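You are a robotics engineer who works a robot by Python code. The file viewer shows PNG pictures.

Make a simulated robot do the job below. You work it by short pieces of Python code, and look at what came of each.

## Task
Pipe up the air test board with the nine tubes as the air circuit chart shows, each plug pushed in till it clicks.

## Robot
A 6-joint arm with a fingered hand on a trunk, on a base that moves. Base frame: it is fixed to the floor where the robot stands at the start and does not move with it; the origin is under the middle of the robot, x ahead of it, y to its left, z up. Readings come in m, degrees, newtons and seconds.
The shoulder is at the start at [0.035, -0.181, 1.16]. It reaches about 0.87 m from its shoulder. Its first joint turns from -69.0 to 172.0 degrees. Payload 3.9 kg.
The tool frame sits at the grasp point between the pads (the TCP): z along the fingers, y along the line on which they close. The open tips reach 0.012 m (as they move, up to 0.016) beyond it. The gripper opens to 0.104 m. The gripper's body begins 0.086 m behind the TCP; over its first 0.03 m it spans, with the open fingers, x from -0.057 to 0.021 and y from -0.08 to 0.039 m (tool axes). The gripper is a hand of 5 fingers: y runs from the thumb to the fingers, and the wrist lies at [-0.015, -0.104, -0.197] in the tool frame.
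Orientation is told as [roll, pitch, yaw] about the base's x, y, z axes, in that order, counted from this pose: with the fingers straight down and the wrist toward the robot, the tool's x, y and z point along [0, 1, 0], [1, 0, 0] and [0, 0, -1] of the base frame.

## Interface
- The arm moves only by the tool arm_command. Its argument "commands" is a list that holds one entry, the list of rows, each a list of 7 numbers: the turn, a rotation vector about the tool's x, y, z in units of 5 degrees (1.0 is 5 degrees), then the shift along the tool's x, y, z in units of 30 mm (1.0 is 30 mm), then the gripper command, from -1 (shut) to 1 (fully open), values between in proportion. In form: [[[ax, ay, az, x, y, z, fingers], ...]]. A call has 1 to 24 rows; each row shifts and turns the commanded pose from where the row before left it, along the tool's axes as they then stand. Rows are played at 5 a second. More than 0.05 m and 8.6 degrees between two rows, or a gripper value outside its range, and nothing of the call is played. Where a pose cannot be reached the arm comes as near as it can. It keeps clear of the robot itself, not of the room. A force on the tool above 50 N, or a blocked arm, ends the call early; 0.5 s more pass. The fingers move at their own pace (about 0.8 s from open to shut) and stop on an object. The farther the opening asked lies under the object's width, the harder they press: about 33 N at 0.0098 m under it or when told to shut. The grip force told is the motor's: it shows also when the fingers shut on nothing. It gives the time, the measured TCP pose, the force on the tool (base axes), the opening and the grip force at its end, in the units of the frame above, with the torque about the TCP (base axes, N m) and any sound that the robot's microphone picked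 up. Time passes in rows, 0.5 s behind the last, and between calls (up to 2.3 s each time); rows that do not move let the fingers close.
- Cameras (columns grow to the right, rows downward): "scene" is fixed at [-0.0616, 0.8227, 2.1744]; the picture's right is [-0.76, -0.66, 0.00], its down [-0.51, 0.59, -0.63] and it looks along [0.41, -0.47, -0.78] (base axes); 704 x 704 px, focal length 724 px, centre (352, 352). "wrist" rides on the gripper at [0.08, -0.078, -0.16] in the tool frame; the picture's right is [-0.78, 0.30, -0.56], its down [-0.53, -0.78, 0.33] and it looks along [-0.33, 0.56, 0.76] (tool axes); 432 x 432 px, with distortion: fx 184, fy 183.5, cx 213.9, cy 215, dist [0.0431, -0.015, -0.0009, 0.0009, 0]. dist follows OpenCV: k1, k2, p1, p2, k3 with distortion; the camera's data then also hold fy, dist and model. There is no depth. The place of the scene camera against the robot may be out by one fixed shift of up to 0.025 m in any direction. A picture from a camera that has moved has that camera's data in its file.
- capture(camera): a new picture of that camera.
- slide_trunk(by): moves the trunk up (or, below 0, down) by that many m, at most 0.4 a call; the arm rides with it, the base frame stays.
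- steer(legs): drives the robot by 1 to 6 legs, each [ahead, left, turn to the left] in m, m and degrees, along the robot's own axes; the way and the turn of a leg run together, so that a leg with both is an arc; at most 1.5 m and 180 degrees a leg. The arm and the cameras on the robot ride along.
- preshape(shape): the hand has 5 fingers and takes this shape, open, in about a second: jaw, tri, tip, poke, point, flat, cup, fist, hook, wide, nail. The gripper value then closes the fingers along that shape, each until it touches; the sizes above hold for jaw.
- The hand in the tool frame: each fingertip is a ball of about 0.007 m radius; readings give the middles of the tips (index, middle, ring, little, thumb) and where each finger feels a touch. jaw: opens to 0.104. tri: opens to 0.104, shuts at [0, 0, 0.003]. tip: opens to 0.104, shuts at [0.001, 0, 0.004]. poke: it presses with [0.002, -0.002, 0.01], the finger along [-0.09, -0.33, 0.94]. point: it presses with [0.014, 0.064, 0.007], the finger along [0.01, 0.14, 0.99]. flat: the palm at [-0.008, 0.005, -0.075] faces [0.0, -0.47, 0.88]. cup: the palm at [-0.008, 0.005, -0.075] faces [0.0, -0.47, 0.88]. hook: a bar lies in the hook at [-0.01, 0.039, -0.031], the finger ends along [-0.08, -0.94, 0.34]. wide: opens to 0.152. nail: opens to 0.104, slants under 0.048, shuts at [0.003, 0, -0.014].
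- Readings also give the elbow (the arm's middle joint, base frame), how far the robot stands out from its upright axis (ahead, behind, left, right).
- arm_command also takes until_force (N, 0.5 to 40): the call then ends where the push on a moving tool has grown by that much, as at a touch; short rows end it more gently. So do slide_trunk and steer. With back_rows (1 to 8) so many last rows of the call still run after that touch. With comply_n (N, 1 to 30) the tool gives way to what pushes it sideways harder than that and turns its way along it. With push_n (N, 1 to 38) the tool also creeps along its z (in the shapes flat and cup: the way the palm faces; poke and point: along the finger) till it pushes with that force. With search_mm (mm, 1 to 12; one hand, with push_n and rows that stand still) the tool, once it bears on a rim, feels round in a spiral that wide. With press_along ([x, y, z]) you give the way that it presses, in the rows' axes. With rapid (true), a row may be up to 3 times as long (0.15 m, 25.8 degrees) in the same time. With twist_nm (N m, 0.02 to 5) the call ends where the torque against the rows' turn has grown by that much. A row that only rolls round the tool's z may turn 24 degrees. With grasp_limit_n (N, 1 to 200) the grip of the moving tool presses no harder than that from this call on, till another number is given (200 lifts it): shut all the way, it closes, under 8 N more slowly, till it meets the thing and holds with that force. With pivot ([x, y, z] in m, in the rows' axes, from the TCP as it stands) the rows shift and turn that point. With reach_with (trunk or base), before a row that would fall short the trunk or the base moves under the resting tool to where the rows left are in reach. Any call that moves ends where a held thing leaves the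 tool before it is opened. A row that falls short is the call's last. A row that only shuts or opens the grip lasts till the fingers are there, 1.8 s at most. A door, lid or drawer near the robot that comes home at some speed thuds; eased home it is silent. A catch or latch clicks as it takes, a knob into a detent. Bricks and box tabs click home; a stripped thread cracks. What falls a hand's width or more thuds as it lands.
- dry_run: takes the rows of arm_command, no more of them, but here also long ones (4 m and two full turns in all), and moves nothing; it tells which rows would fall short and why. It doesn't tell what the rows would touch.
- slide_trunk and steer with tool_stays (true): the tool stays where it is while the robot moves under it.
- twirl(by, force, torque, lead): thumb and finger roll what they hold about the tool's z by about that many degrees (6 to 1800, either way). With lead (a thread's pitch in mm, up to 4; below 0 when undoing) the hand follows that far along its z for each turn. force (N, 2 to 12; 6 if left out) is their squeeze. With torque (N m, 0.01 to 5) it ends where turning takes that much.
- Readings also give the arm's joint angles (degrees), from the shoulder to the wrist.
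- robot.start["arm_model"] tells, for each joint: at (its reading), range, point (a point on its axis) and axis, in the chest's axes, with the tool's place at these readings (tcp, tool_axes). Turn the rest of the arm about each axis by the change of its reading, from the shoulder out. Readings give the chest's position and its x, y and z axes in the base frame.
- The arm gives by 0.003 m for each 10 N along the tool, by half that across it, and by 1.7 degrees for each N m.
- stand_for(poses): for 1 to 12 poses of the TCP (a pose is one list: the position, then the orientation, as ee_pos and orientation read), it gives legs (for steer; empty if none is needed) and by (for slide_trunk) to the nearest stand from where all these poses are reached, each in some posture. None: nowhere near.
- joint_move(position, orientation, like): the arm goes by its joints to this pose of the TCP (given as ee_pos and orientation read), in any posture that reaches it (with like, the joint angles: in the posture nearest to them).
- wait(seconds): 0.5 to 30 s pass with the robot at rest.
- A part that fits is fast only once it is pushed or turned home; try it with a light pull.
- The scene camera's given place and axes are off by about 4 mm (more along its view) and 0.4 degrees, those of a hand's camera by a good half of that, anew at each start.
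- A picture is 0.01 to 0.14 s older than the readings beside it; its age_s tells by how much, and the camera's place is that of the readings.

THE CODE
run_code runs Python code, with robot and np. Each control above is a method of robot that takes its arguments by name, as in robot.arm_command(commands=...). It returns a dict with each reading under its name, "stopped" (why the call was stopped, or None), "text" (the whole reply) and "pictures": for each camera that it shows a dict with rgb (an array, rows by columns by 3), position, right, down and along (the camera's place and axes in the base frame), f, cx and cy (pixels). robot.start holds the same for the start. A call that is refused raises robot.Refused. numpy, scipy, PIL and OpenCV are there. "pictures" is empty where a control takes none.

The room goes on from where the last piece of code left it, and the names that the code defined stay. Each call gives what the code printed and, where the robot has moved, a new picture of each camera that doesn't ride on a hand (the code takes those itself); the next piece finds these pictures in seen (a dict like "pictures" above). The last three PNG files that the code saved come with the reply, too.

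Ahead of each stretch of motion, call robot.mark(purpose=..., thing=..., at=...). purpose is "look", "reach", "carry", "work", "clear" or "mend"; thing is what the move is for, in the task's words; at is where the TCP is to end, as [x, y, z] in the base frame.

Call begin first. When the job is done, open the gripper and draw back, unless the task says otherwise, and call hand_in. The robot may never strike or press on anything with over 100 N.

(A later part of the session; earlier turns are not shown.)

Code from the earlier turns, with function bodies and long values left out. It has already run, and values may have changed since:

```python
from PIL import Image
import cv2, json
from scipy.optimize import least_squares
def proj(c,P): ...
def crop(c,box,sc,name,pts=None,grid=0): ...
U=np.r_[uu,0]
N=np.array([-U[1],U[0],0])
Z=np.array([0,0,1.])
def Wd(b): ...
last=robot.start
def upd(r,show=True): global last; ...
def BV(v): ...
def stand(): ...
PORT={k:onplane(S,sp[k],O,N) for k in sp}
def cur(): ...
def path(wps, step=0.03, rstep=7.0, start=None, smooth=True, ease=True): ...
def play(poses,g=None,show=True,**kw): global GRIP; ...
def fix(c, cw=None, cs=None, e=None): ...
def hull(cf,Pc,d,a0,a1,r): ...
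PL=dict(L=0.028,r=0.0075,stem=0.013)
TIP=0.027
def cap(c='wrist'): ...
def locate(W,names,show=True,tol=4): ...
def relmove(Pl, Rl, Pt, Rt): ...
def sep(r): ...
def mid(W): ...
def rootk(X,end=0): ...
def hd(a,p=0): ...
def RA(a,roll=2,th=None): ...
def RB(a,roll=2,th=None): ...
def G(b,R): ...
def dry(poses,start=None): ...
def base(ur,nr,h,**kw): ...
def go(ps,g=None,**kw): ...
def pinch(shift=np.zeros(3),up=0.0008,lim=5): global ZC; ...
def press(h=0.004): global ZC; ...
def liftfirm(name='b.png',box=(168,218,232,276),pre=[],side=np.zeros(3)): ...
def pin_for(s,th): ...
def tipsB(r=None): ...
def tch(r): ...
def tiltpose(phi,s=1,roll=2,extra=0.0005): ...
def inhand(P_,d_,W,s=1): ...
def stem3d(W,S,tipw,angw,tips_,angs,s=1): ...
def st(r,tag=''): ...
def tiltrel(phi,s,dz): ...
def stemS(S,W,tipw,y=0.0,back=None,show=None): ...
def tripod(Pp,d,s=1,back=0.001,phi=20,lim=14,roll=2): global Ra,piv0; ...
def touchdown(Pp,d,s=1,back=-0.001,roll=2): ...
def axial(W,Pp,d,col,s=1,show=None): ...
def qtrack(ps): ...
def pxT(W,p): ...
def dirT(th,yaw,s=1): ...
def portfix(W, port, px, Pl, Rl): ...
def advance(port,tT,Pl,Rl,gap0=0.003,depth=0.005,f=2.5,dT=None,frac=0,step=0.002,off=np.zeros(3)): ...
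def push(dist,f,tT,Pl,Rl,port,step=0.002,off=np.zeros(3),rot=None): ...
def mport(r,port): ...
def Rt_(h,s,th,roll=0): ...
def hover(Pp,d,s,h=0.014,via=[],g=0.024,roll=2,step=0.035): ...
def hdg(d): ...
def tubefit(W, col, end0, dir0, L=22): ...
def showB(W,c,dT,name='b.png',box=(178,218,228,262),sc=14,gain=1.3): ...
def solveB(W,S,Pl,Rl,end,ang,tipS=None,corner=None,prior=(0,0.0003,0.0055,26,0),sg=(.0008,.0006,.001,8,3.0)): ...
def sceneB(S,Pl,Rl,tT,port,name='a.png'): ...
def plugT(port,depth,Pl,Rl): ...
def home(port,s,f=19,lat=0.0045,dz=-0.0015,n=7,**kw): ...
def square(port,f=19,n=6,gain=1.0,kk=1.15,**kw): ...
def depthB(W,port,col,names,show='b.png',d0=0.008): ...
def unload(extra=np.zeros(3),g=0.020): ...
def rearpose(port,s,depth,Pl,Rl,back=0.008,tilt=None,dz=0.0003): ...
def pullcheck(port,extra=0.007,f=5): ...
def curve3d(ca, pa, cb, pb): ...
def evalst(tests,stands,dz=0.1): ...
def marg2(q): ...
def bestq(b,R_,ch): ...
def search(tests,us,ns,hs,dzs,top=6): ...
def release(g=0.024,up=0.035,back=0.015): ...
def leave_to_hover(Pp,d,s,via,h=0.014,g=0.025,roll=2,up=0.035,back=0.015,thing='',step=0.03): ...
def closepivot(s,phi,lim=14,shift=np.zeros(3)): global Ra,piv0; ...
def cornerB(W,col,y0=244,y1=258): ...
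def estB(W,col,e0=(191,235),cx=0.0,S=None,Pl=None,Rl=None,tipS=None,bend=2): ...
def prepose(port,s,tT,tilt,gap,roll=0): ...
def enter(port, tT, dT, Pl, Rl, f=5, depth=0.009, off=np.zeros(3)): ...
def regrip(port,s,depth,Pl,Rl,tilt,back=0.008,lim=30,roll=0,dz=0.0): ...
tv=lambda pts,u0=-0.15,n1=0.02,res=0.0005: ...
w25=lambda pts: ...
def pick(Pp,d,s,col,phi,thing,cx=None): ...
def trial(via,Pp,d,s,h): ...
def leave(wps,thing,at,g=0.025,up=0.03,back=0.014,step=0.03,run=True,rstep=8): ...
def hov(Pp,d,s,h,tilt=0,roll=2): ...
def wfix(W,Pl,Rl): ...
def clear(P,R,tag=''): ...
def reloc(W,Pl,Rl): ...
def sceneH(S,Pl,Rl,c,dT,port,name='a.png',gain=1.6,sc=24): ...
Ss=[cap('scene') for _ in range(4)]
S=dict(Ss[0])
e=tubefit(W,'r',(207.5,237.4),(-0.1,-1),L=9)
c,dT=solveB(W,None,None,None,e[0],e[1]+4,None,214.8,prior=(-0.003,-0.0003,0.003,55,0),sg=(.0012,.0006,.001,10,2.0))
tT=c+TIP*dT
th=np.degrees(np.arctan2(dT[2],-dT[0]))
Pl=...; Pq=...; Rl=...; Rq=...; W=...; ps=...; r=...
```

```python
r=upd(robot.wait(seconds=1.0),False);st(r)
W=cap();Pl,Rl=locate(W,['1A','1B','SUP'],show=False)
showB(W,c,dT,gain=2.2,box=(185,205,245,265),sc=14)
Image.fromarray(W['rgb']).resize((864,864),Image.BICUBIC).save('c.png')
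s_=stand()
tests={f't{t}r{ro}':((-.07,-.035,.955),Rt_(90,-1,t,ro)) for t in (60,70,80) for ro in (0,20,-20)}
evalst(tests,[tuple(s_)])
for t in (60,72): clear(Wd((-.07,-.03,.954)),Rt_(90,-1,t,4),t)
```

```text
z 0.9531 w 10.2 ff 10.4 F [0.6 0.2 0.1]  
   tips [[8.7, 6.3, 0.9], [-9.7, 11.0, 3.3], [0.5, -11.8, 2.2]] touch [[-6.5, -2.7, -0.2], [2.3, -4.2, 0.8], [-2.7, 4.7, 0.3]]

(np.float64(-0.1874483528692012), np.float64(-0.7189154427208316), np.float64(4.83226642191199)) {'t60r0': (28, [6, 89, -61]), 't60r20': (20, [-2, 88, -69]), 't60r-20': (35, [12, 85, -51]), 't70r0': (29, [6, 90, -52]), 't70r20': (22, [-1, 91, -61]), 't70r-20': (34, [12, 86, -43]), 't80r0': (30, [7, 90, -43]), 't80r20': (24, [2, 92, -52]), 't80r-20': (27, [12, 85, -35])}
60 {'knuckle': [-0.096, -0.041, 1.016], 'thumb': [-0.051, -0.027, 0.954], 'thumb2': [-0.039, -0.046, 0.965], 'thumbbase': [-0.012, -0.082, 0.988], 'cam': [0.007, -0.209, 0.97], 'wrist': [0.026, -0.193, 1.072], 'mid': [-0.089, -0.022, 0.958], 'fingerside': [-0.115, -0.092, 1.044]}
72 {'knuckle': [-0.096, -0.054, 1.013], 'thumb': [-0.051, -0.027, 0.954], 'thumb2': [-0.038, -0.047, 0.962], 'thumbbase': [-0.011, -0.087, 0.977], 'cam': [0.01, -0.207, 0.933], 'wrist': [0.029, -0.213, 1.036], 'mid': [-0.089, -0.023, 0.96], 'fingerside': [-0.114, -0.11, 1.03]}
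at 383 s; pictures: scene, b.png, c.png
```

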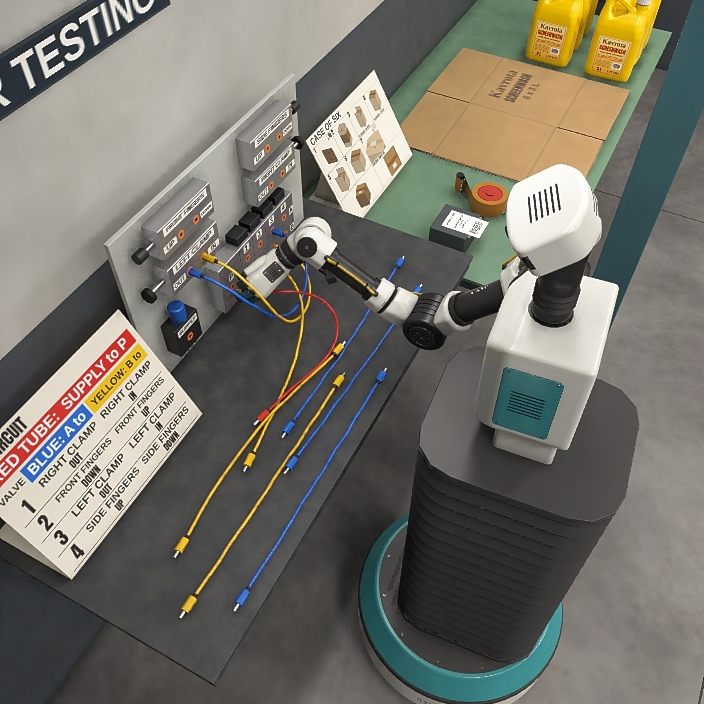

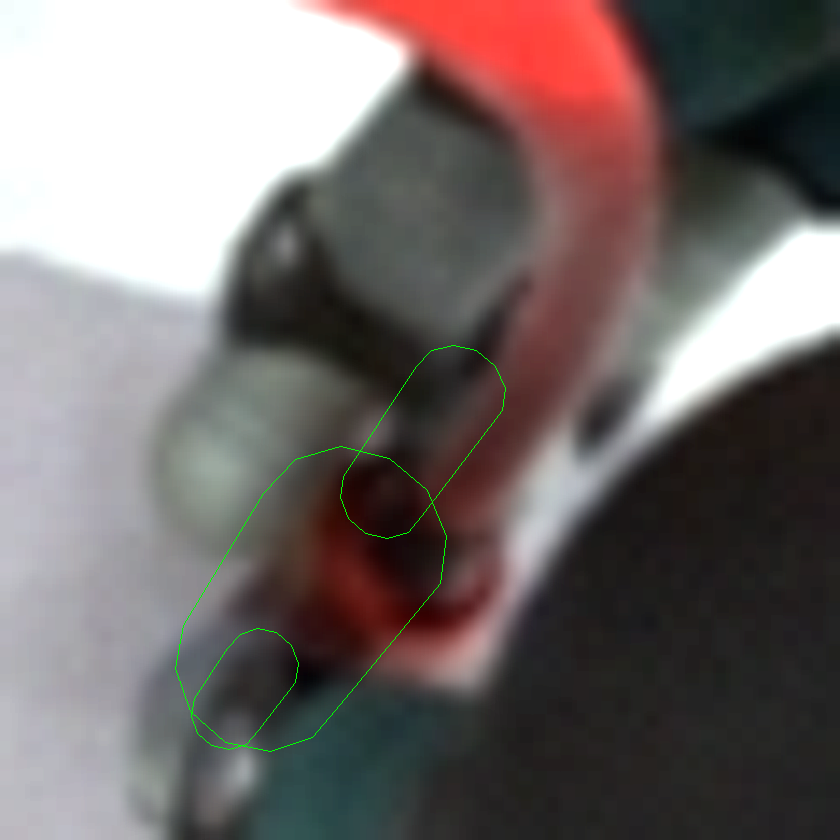

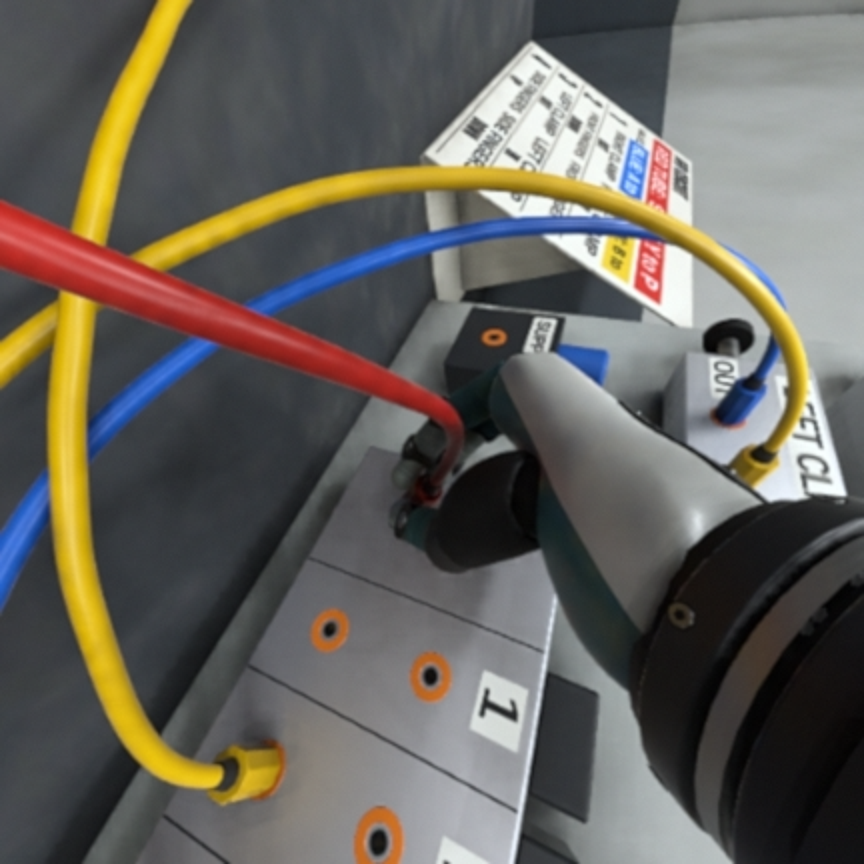

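```python
S=dict(seen['scene'])
Image.fromarray(np.clip(crop(W,(200,222,232,258),24,None,grid=2)*2.6,0,255).astype(np.uint8)).save('c.png')
def solveC(W,collar,tubept,prior=(-0.0005,-0.0002,0.003,80,0),sg=(.0007,.0007,.002,10,5.0)):
    def f(x):
        c=x[:3];dT=dirT(x[3],x[4],-1);p=pxT(W,[c-0.0165*dT,c-0.034*dT])
        v=p[1]-p[0];w=np.array(tubept)-collar
        return np.r_[(x-np.array(prior))/np.array(sg),(p[0]-collar)/0.5,np.degrees(np.arctan2(v[0]*w[1]-v[1]*w[0],v@w))/5]
    s_=least_squares(f,np.array(prior,float),x_scale=sg);x=s_.x;dT=dirT(x[3],x[4],-1)
    print('c',np.round(x[:3]*1000,1),'theta %.1f yaw %.1f'%(x[3],x[4]),'tip',np.round((x[:3]+TIP*dT)*1000,1),'res',np.round(s_.fun,1));return x[:3],dT
c,dT=solveC(W,np.array((214.5,243.8)),(222,232));tT=c+TIP*dT
showB(W,c,dT,gain=2.2,box=(185,205,245,265),sc=14)
sceneH(S,Pl,Rl,c,dT,'P')
```

```text
c [-2.8 -1.6 -0.4] theta 76.5 yaw 2.1 tip [-9.1 -0.6 25.8] res [-3.3 -2.  -1.7 -0.4  0.4 -1.7 -2.3 -3.6]
at 383 s; pictures: c.png, b.png, a.png
```

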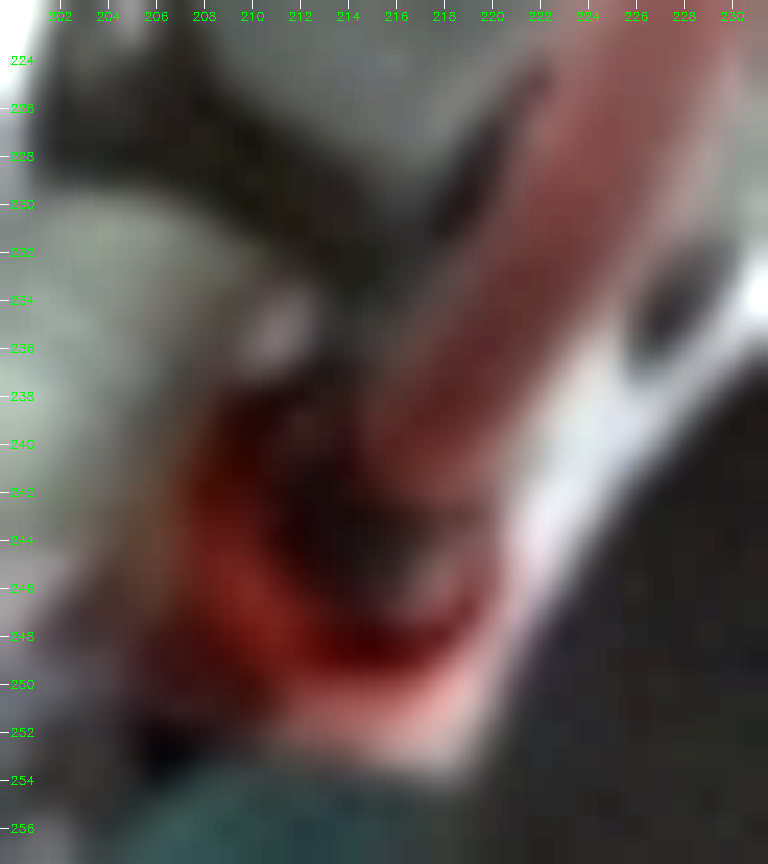

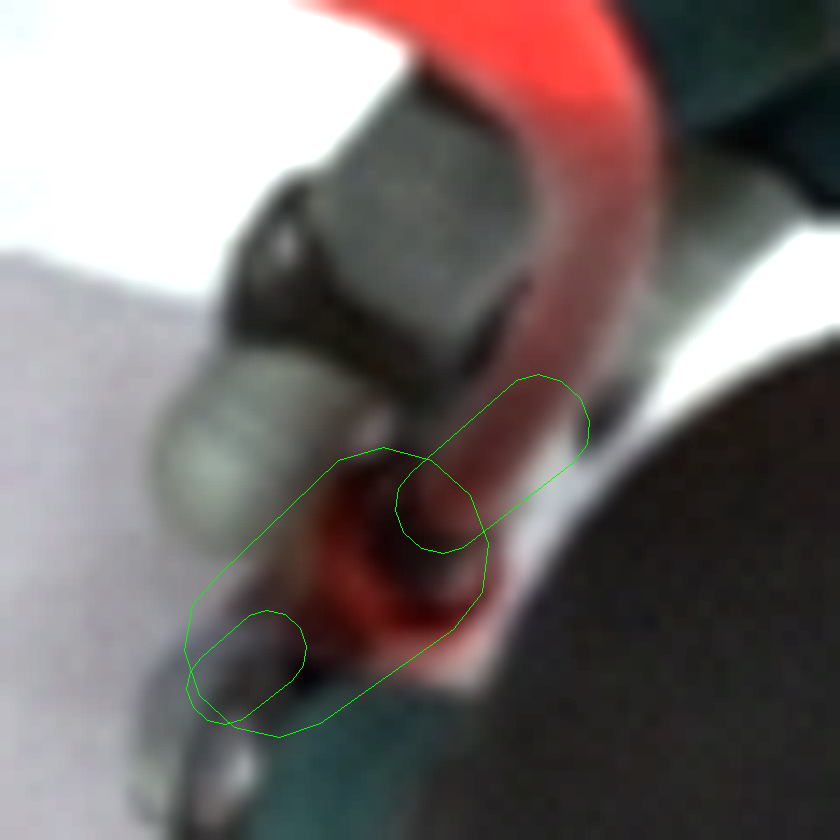

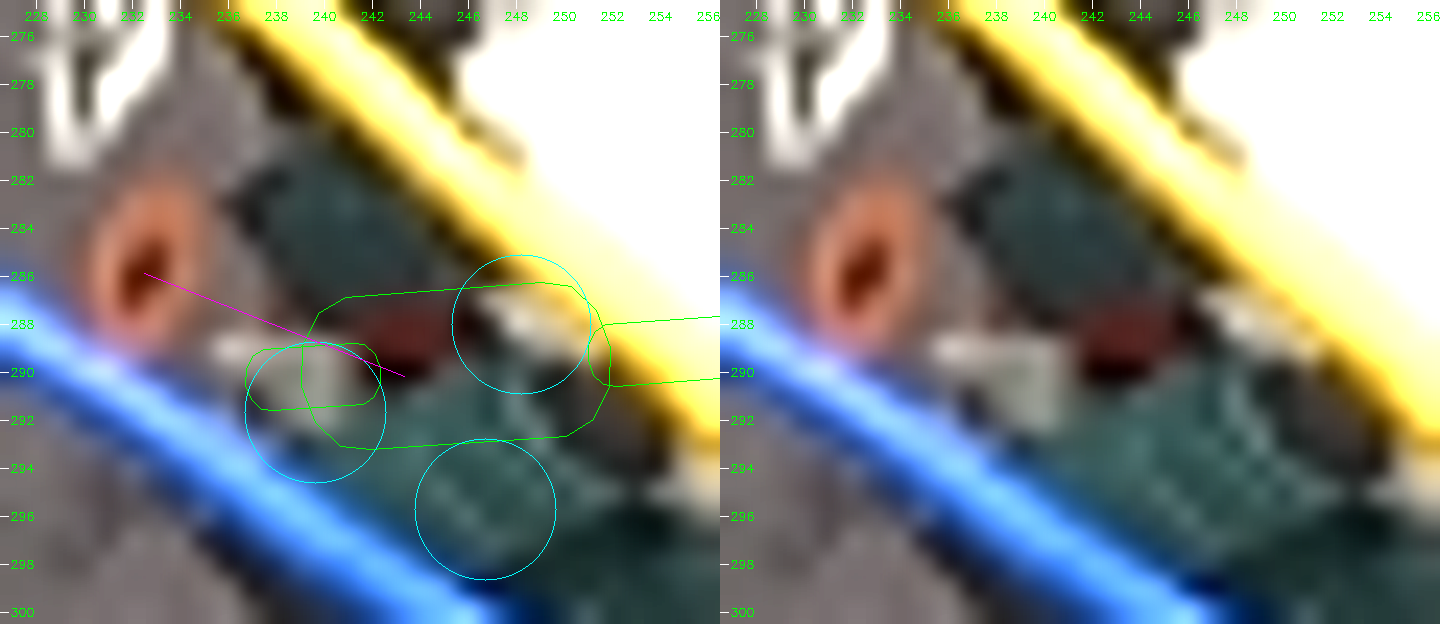

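```python
def solveC(W,S,Pl,Rl,collar,tipS=None,prior=(-0.004,0,0.002,72,0),sg=(.003,.002,.004,15,6.0)):
    tp=[np.array(last['touch'][i]) for i in (0,1,4) if last['touch'][i] is not None];Sf=fix(S) if S is not None else None
    def f(x):
        c=x[:3];dT=dirT(x[3],x[4],-1);p=pxT(W,[c-0.0165*dT])
        r=[(x-np.array(prior))/np.array(sg),(p[0]-collar)/0.5,[(np.linalg.norm(np.cross(t-c,dT))-0.0073)/0.0008 for t in tp]]
        if tipS is not None: r.append((proj(Sf,Pl+Rl@(c+TIP*dT))[0]-tipS)/0.45)
        return np.concatenate(r)
    s_=least_squares(f,np.array(prior,float),x_scale=sg);x=s_.x;dT=dirT(x[3],x[4],-1)
    print('c',np.round(x[:3]*1000,1),'theta %.1f yaw %.1f'%(x[3],x[4]),'tip',np.round((x[:3]+TIP*dT)*1000,1),'res',np.round(s_.fun,1));return x[:3],dT
c,dT=solveC(W,S,Pl,Rl,np.array((214.8,244.3)),np.array((235.3,289.5)));tT=c+TIP*dT
showB(W,c,dT,gain=2.2,box=(185,205,245,265),sc=14)
sceneH(S,Pl,Rl,c,dT,'P');print('tip-port',np.round(BV(Pl+Rl@tT-PORT['P'])*1000,1),np.round(BV(Rl@dT),2))
for t,ro in ((58,12),(64,15)): clear(PORT['P']-Rt_(90,-1,t,ro)@tT,Rt_(90,-1,t,ro),t)
```

```text
c [-6.4 -0.5  3.6] theta 75.8 yaw 1.5 tip [-13.    0.2  29.7] res [-0.8 -0.2  0.4  0.3  0.2 -0.7 -0.6  1.7 -0.   0.4  0.5  0.6]
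tip-port [  0.9  -6.2 -10.7] [ 0.01  0.88 -0.48]
58 {'knuckle': [-0.105, -0.04, 1.014], 'thumb': [-0.052, -0.03, 0.958], 'thumb2': [-0.041, -0.047, 0.972], 'thumbbase': [-0.019, -0.083, 0.999], 'cam': [0.002, -0.21, 0.989], 'wrist': [0.007, -0.191, 1.092], 'mid': [-0.09, -0.024, 0.957], 'fingerside': [-0.129, -0.09, 1.041]}
64 {'knuckle': [-0.108, -0.047, 1.008], 'thumb': [-0.051, -0.03, 0.956], 'thumb2': [-0.041, -0.049, 0.968], 'thumbbase': [-0.019, -0.086, 0.993], 'cam': [0.006, -0.211, 0.971], 'wrist': [0.005, -0.203, 1.076], 'mid': [-0.09, -0.025, 0.954], 'fingerside': [-0.131, -0.1, 1.028]}
at 383 s; pictures: b.png, a.png
```

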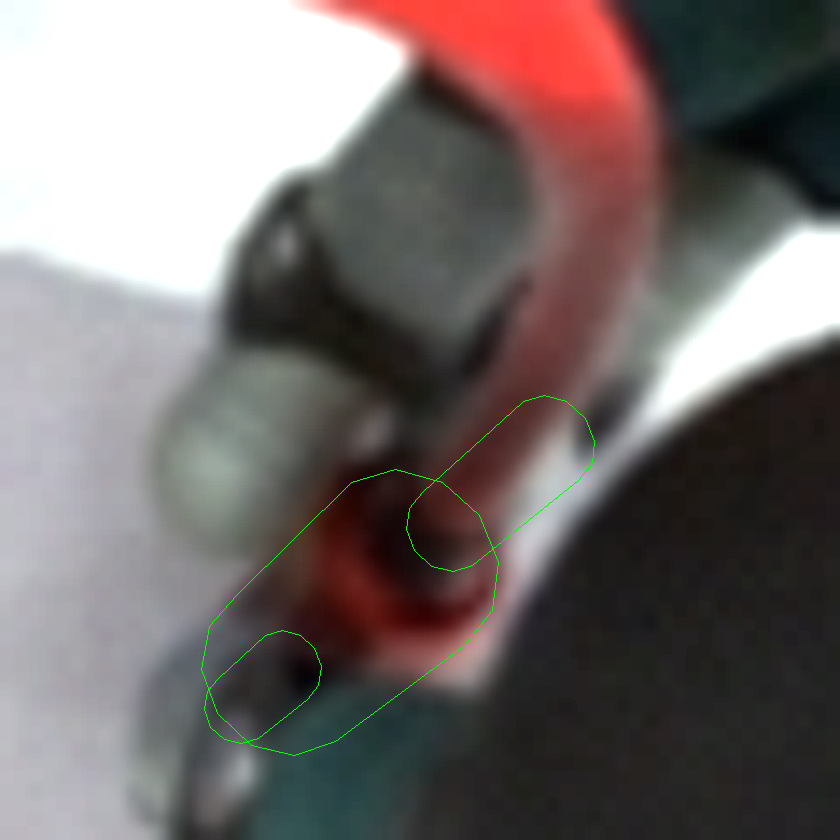

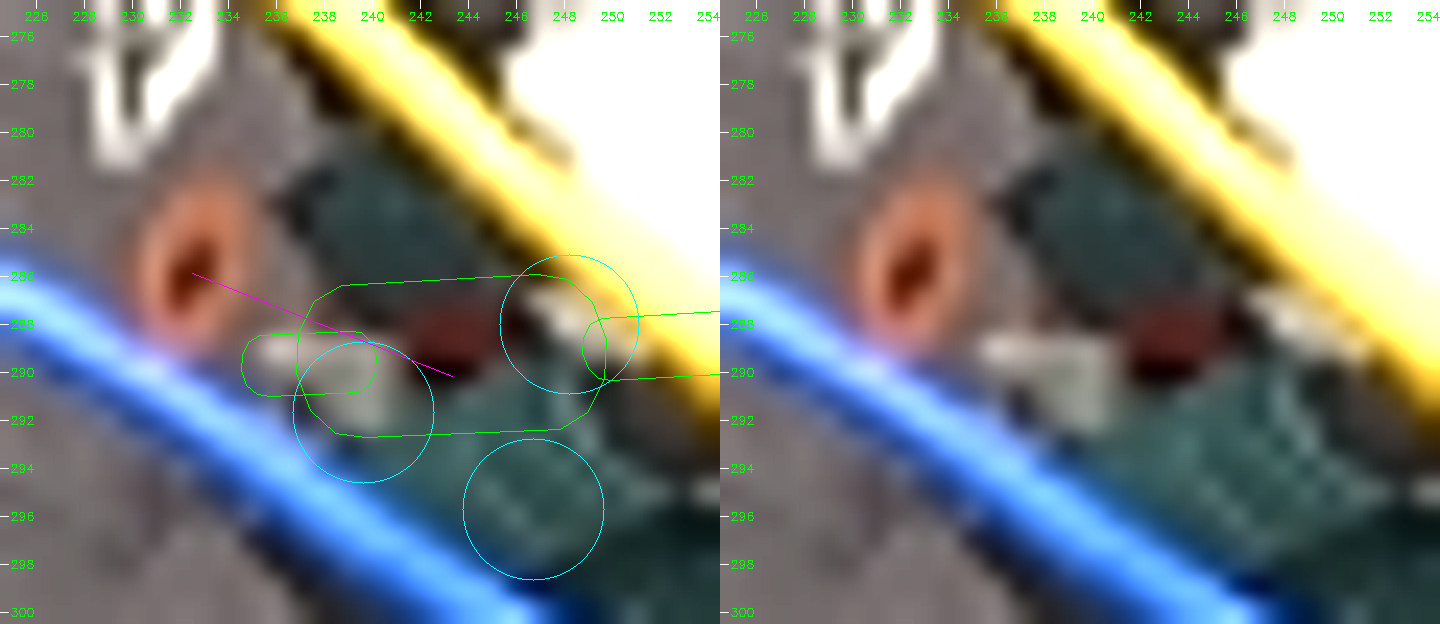

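```python
Pq,Rq=prepose('P',-1,tT,64,0.0045,15);Pq,Rq=relmove(Pl,Rl,Pq,Rq)
ps=path([(Pq,Rq)],step=0.008,rstep=5.2,ease=False);print(len(ps),[t[2] for t in qtrack(ps)])
r=go(ps,-1,show=False);st(r)
W=cap();Pl,Rl=locate(W,['1A','1B','2A','SUP'])
print('tip-port',np.round(BV(Pl+Rl@tT-PORT['P'])*1000,1))
showB(W,c,dT,gain=2.2,box=(185,205,245,265),sc=14);Image.fromarray(W['rgb']).resize((864,864),Image.BICUBIC).save('c.png')
S=cap('scene');sceneH(S,Pl,Rl,c,dT,'P')
```

```text
4 [25, 25, 24, 23]
 z 0.9544 w 10.1 ff 11.1 F [ 0.7 -0.5  0.2]  
   tips [[8.3, 5.2, 1.8], [-7.9, 12.2, 2.9], [0.2, -11.8, 3.3]] touch [[-5.9, -0.9, -1.9], [1.9, -4.9, 1.6], [-3.3, 4.6, -1.5]]
1A ([2.79, 2.38], np.float64(1.06)); 1B ([3.22, 2.63], np.float64(1.09)); 2A ([4.12, 1.71], np.float64(1.05)); SUP ([-1.34, 0.8], np.float64(0.73)); 
loc-read [ 0.0008  0.001  -0.0007] rms px 1.26
tip-port [-1.3 -1.5  1.1]
at 389 s; pictures: scene, b.png, c.png, a.png
```

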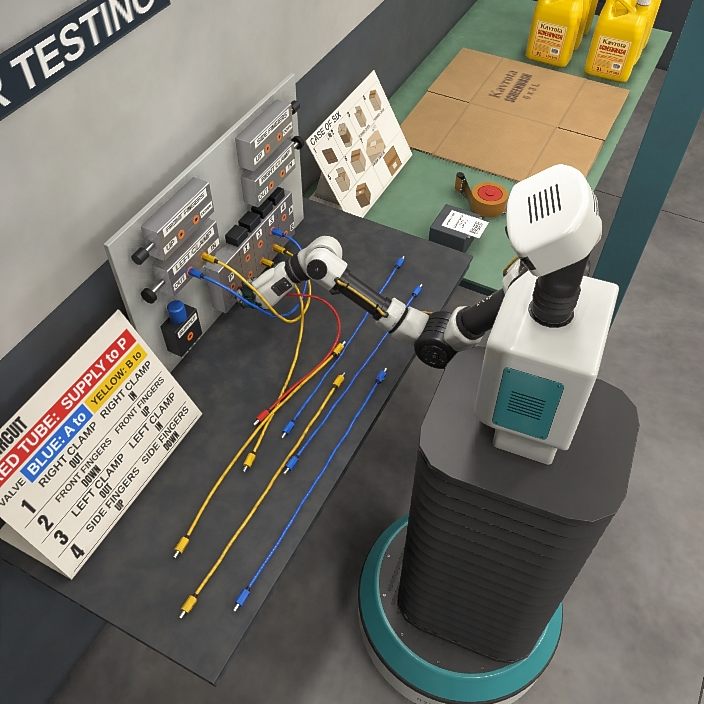

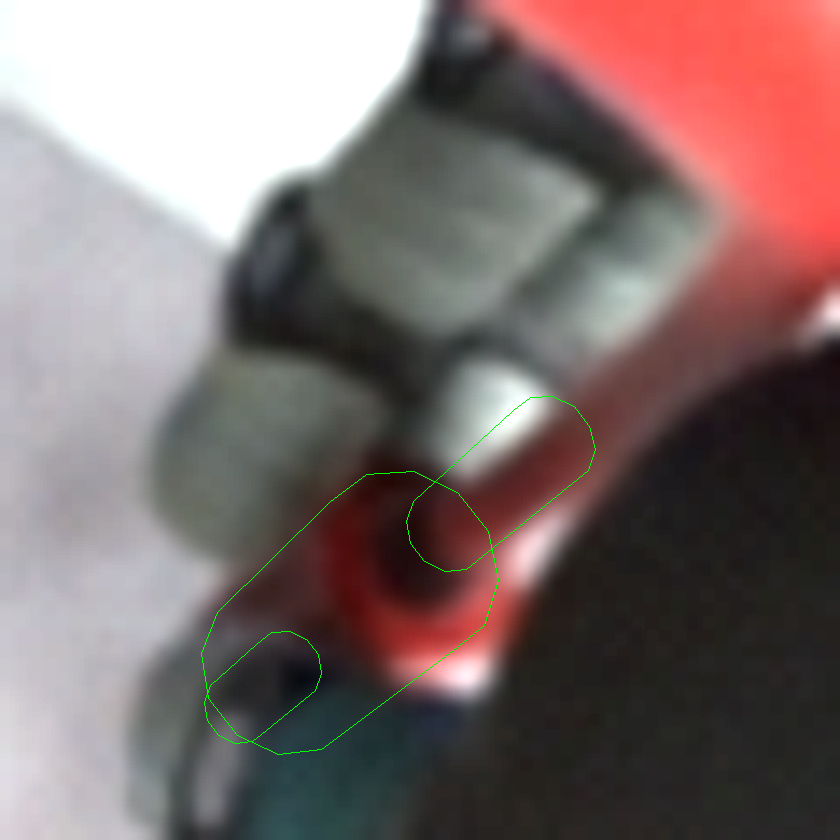

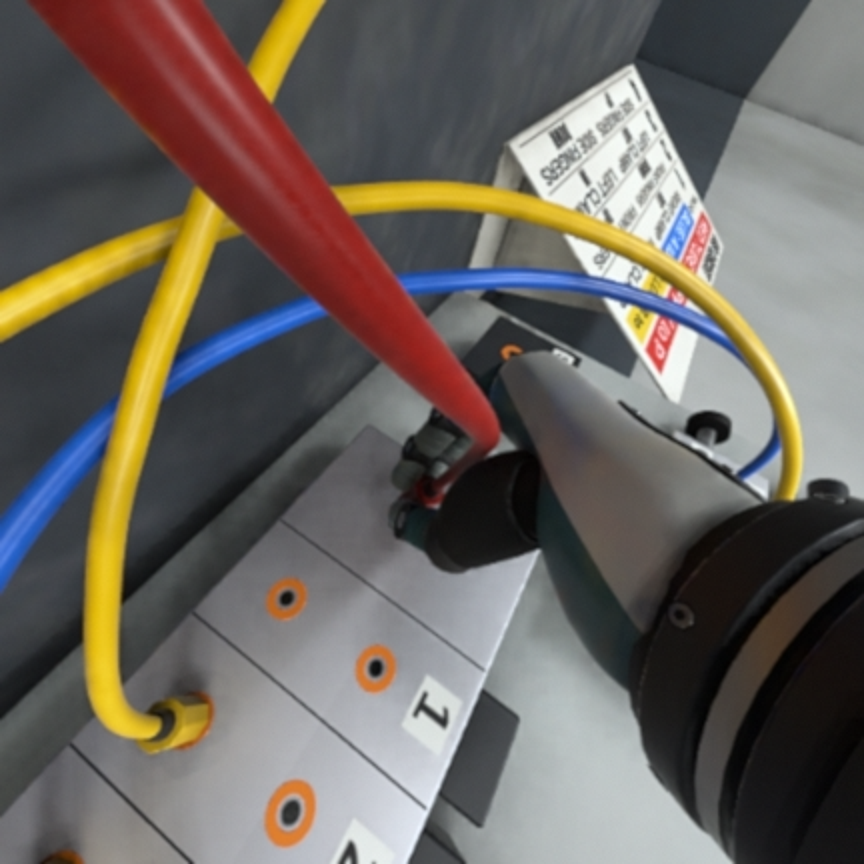

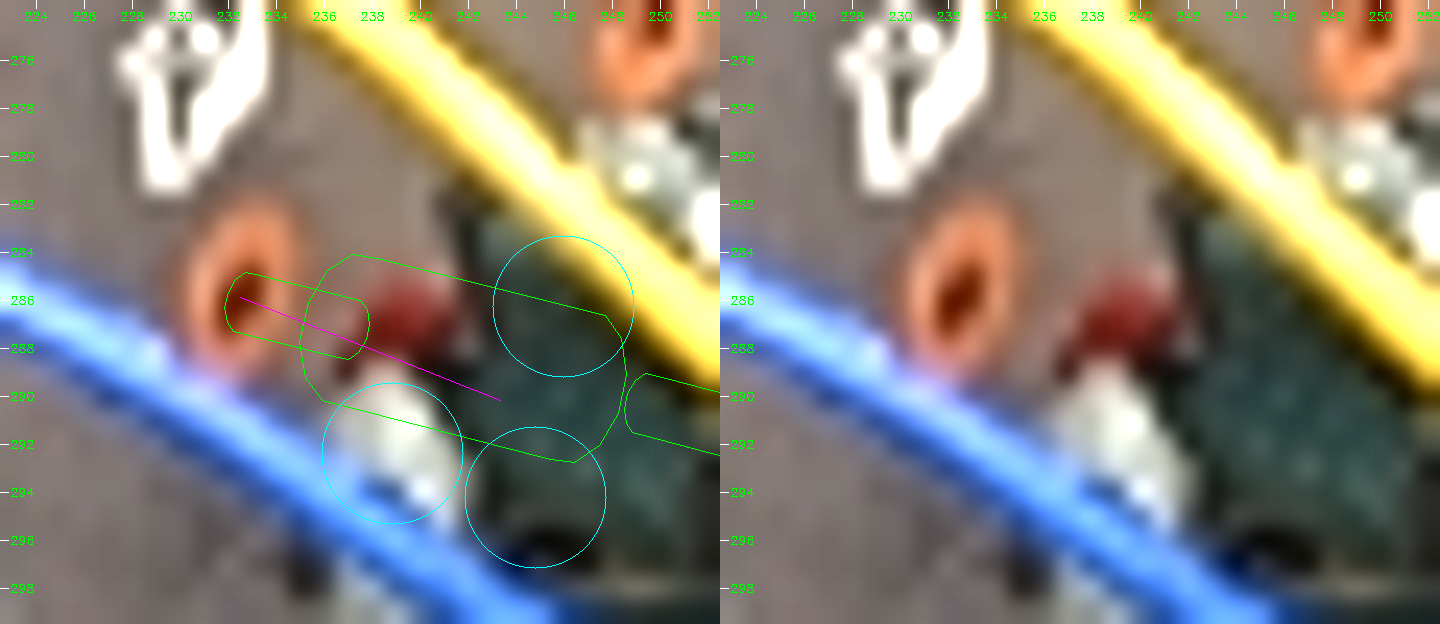

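```python
Pl,Rl=locate(W,['1A','1B','2A'])
c,dT=solveC(W,None,Pl,Rl,np.array((215.0,244.3)),None,prior=(-0.006,-0.0003,0.0025,77,1),sg=(.001,.001,.0015,3,3.0));tT=c+TIP*dT
print('tip-port',np.round(BV(Pl+Rl@tT-PORT['P'])*1000,1),np.round(BV(Rl@dT),2))
sceneH(S,Pl,Rl,c,dT,'P',gain=1.5)
```

```text
1A ([2.79, 2.38], np.float64(1.06)); 1B ([3.22, 2.63], np.float64(1.09)); 2A ([4.12, 1.71], np.float64(1.05)); 
loc-read [ 0.0015  0.0006 -0.0021] rms px 0.11
c [-5.5 -0.1  3. ] theta 78.8 yaw 3.0 tip [-10.8   1.3  29.4] res [ 0.5  0.2  0.3  0.6  0.7 -0.3 -0.7  1.6  0.1 -0. ]
tip-port [-1.  -3.2 -2.3] [ 0.01  0.97 -0.26]
at 389 s; pictures: a.png
```

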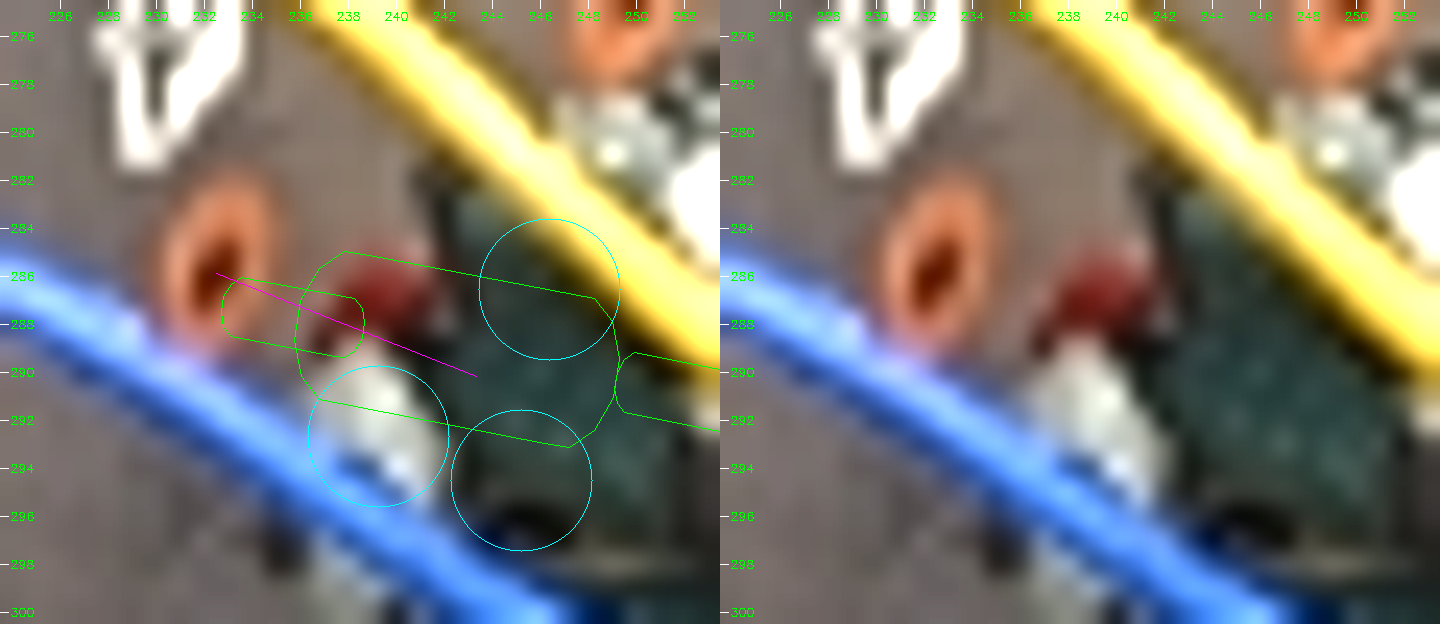

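```python
robot.mark(purpose='work',thing="red tube's plug into port P",at=(PORT['P']-0.02*N).tolist())
c=c-0.001*dT;tT=c+TIP*dT
Pa,Ra_=cur();P0_=PORT['P']-Rl@tT+0.0003*Z;dw=Rl@dT;lev=(dw-N*(dw@N))*TIP
wp=[P0_-0.003*N,P0_-0.001*N,P0_+0.001*N,P0_+0.0025*N+0.15*lev,P0_+0.004*N+0.45*lev,P0_+0.0055*N+0.75*lev,P0_+0.007*N+lev,P0_+0.009*N+1.1*lev,P0_+0.0105*N+1.1*lev]
ps=[relmove(Pl,Rl,p,Rl) for p in wp]
r=play(ps,-1,until_force=6,show=False);st(r,'enter');mport(r,'P')
W=cap();Pl,Rl=locate(W,['1A','1B','2A']);print('tip-port (rigid)',np.round(BV(Pl+Rl@tT-PORT['P'])*1000,1),'centre-port',np.round(BV(Pl+Rl@c-PORT['P'])*1000,1))
showB(W,c,dT,gain=2.2,box=(185,205,245,265),sc=14)
S=cap('scene');sceneH(S,Pl,Rl,c,dT,'P',gain=1.5)
```

```text
enter z 0.9552 w 9.5 ff 10.3 F [-0.6 -2.3  0.7] stopped in row 7: the force on the tool changed by 
   tips [[7.6, 5.9, 1.8], [-10.3, 13.2, 4.2], [1.5, -9.1, 2.6]] touch [[-4.4, -2.2, -0.6], [2.4, -4.1, -0.5], [-1.5, 4.6, 0.4]]
   tcp-port [ -0.4 -29.5   4.1] M_port [-0.    0.04 -0.02] o [-63.9, 14.9, 104.1] t 390.9 heard None
1A ([3.22, 1.73], np.float64(1.07)); 1B ([3.52, 2.02], np.float64(1.09)); 2A ([4.64, 1.21], np.float64(1.06)); 
loc-read [ 0.0003  0.0002 -0.0019] rms px 0.09
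tip-port (rigid) [-0.7  0.9 -1.1] centre-port [ -1.  -25.2   6. ]
at 391 s; pictures: scene, b.png, a.png
```

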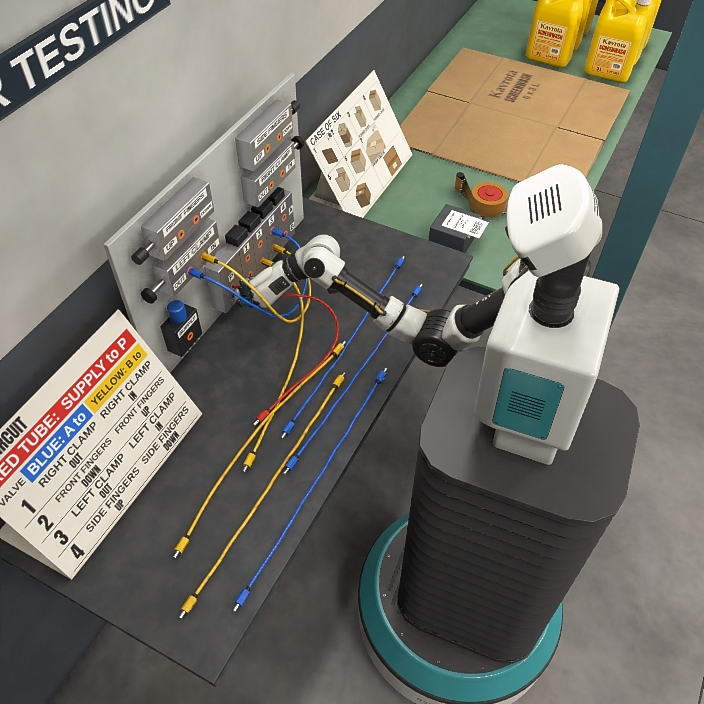

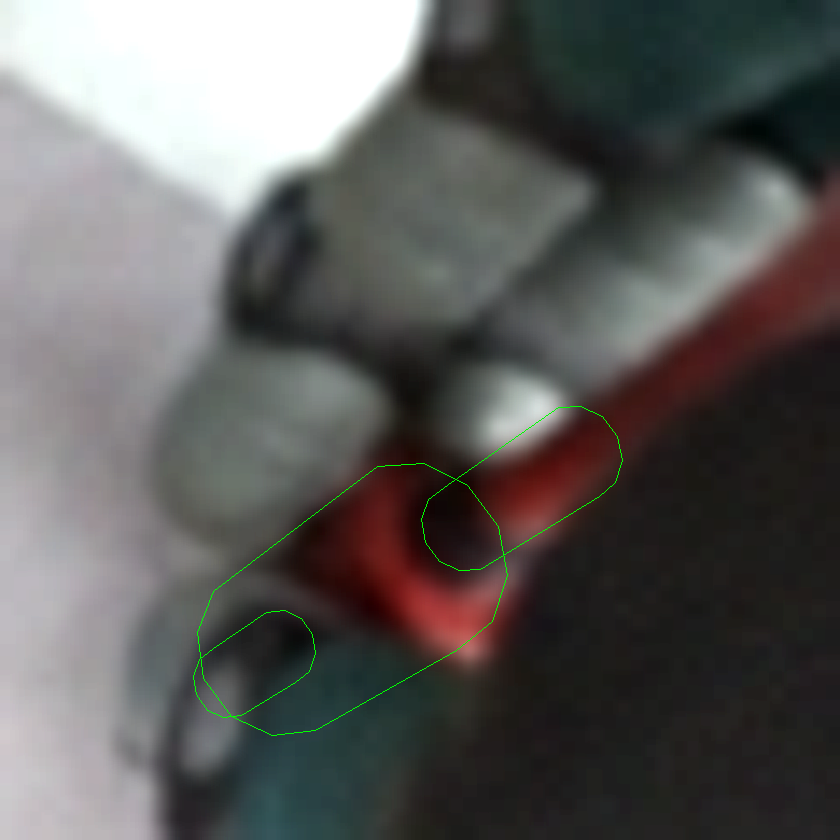

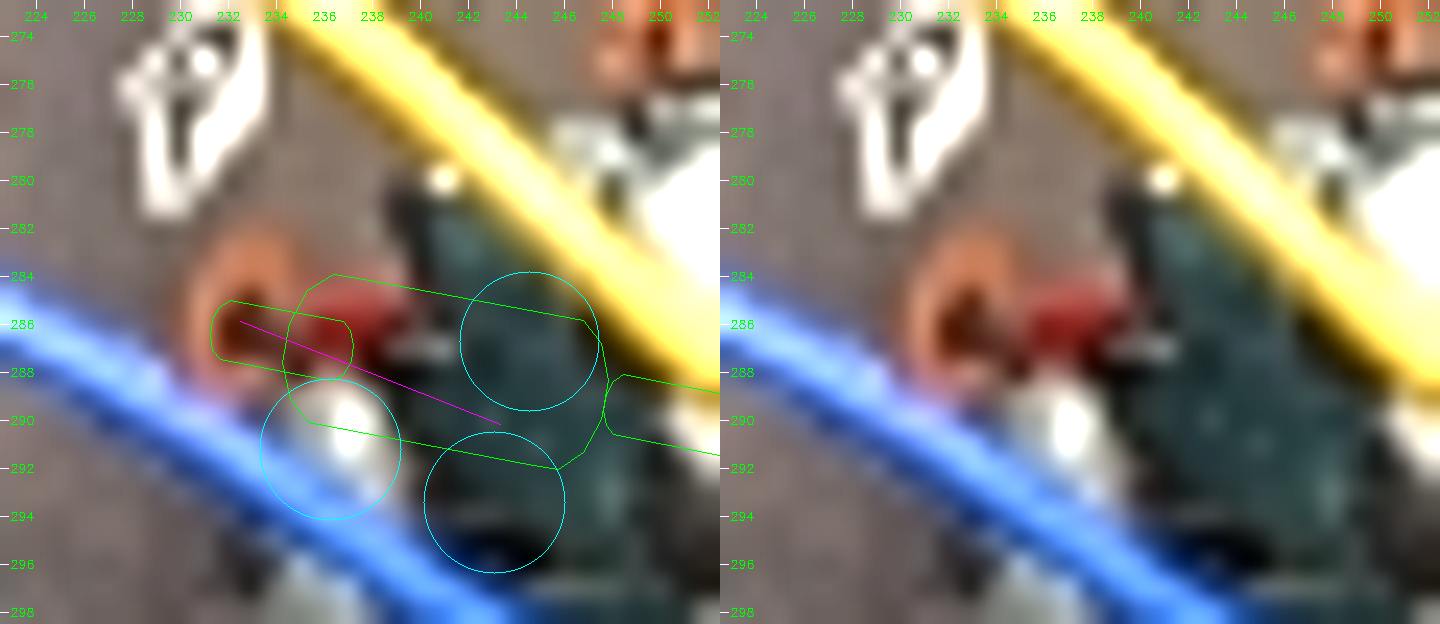

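```python
P,R=cur();k=np.array([.15,.35,.55,.75,.92,1,1])
r=play([(P-0.0075*Z*a+0.001*U*a,R) for a in k],-1,push_n=5,press_along=(R.T@N).tolist(),show=False);st(r,'level');mport(r,'P')
W=cap();Pl,Rl=locate(W,['1A','1B','2A']);print('centre-port',np.round(BV(Pl+Rl@c-PORT['P'])*1000,1))
showB(W,c,dT,gain=2.2,box=(185,205,245,265),sc=14)
S=cap('scene');sceneH(S,Pl,Rl,*plugT('P',0.005,Pl,Rl),'P',gain=1.5)
```

```text
level z 0.9495 w 9.7 ff 11.1 F [-1.4 -5.   2.3]  
   tips [[7.6, 5.9, 1.8], [-10.3, 13.2, 4.2], [1.5, -9.1, 2.6]] touch [[-3.8, -2.1, -1.7], [1.8, -4.6, -0.5], [-3.3, 5.2, -0.9]]
   tcp-port [ -0.2 -29.8  -1.6] M_port [-0.03 -0.01  0.01] o [-64.1, 14.6, 104.0] t 392.4 heard None
1A ([3.91, 3.2], np.float64(1.08)); 1B ([4.02, 3.21], np.float64(1.1)); 2A ([5.28, 3.14], np.float64(1.06)); 
loc-read [0.0003 0.0001 0.0004] rms px None
centre-port [ -0.8 -25.6   2.6]
at 392 s; pictures: scene, b.png, a.png
```

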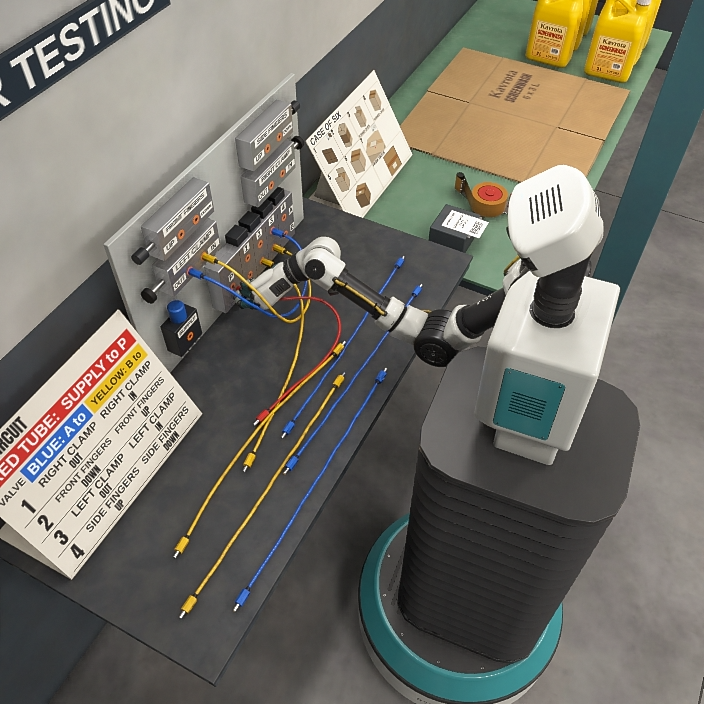

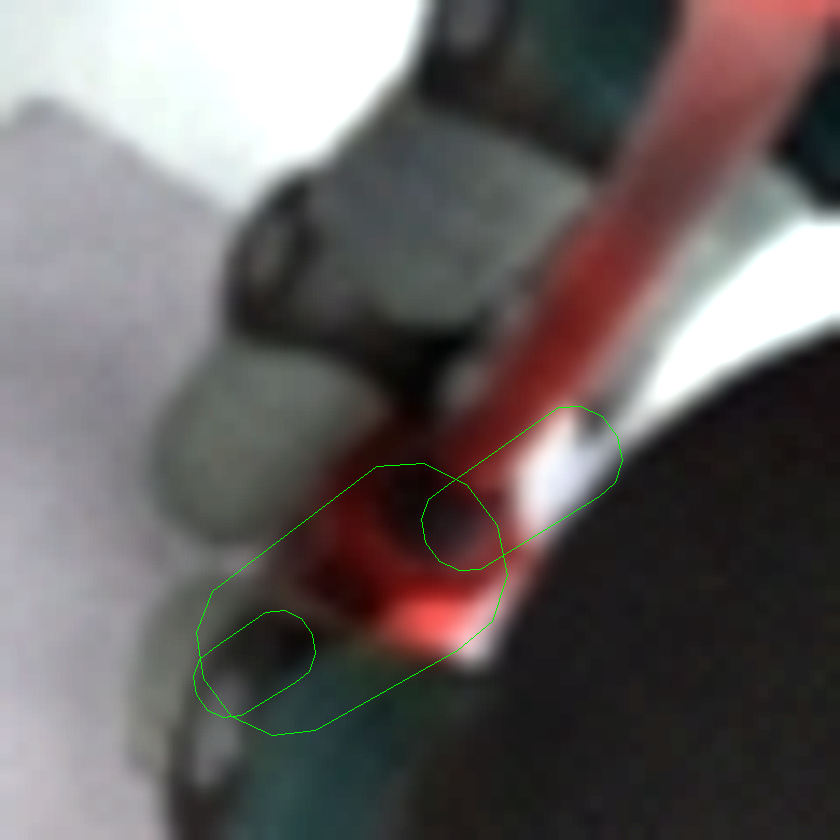

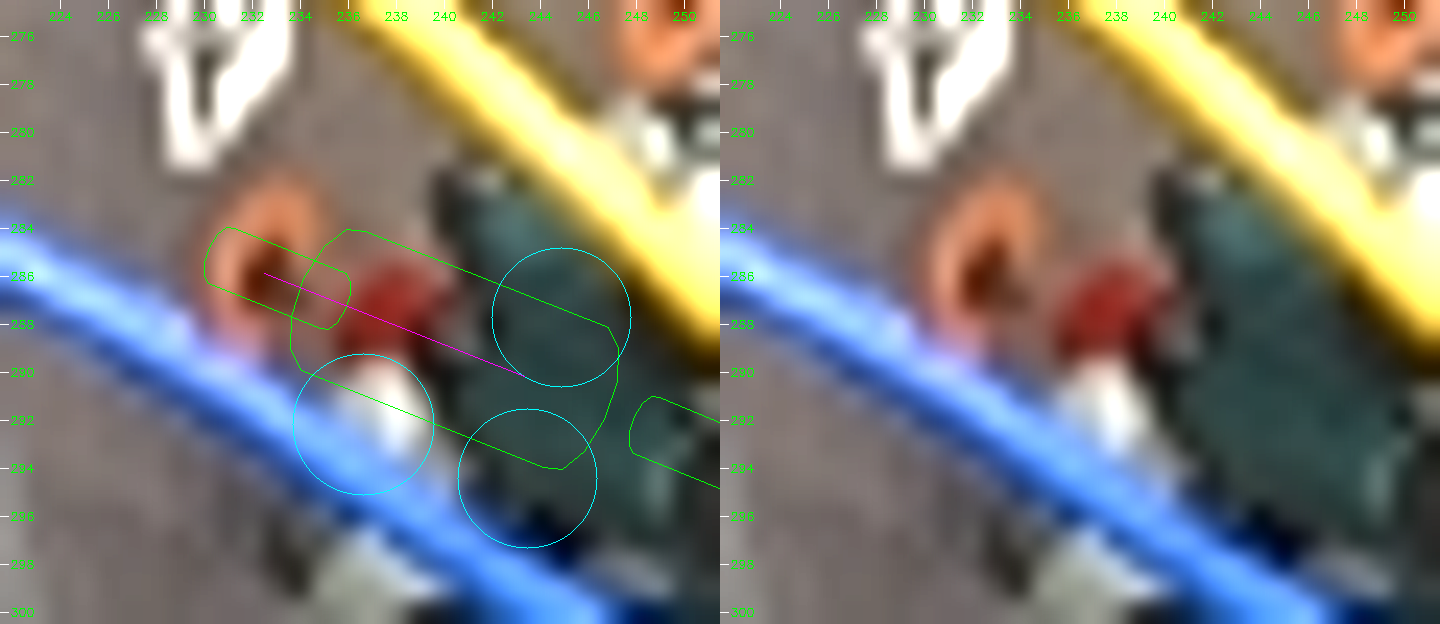

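```python
Pl,Rl=locate(W,['1A','1B','2A'],tol=8)
Sf=fix(S);p0=proj(Sf,PORT['P'])[0];J=np.array([proj(Sf,PORT['P']+0.001*v)[0]-p0 for v in (U,N,Z)]).T;print('J px/mm',np.round(J,3))
c,dT=solveC(W,None,Pl,Rl,np.array((215.8,241.7)),None,prior=(-0.0055,0.0005,0.001,72,1),sg=(.0015,.001,.002,6,4.0));tT=c+TIP*dT
print('tip-port',np.round(BV(Pl+Rl@tT-PORT['P'])*1000,1),np.round(BV(Rl@dT),2))
sceneH(S,Pl,Rl,c,dT,'P',gain=1.5);showB(W,c,dT,gain=2.2,box=(185,205,245,265),sc=14)
```

```text
1A ([3.91, 3.2], np.float64(1.08)); 1B ([4.02, 3.21], np.float64(1.1)); 2A ([5.28, 3.14], np.float64(1.06)); 
loc-read [ 0.001  -0.0012 -0.0023] rms px 0.14
J px/mm [[ 0.238 -0.358 -0.053]
 [-0.271 -0.143 -0.301]]
c [-4.8  1.7  1.1] theta 77.7 yaw 3.2 tip [-10.6   3.2  27.4] res [ 0.4  1.2  0.   1.   0.6 -0.3 -0.4  1.5  0.1 -1.1]
tip-port [-1.8 -1.8 -7.2] [ 0.    0.97 -0.24]
at 392 s; pictures: a.png, b.png
```

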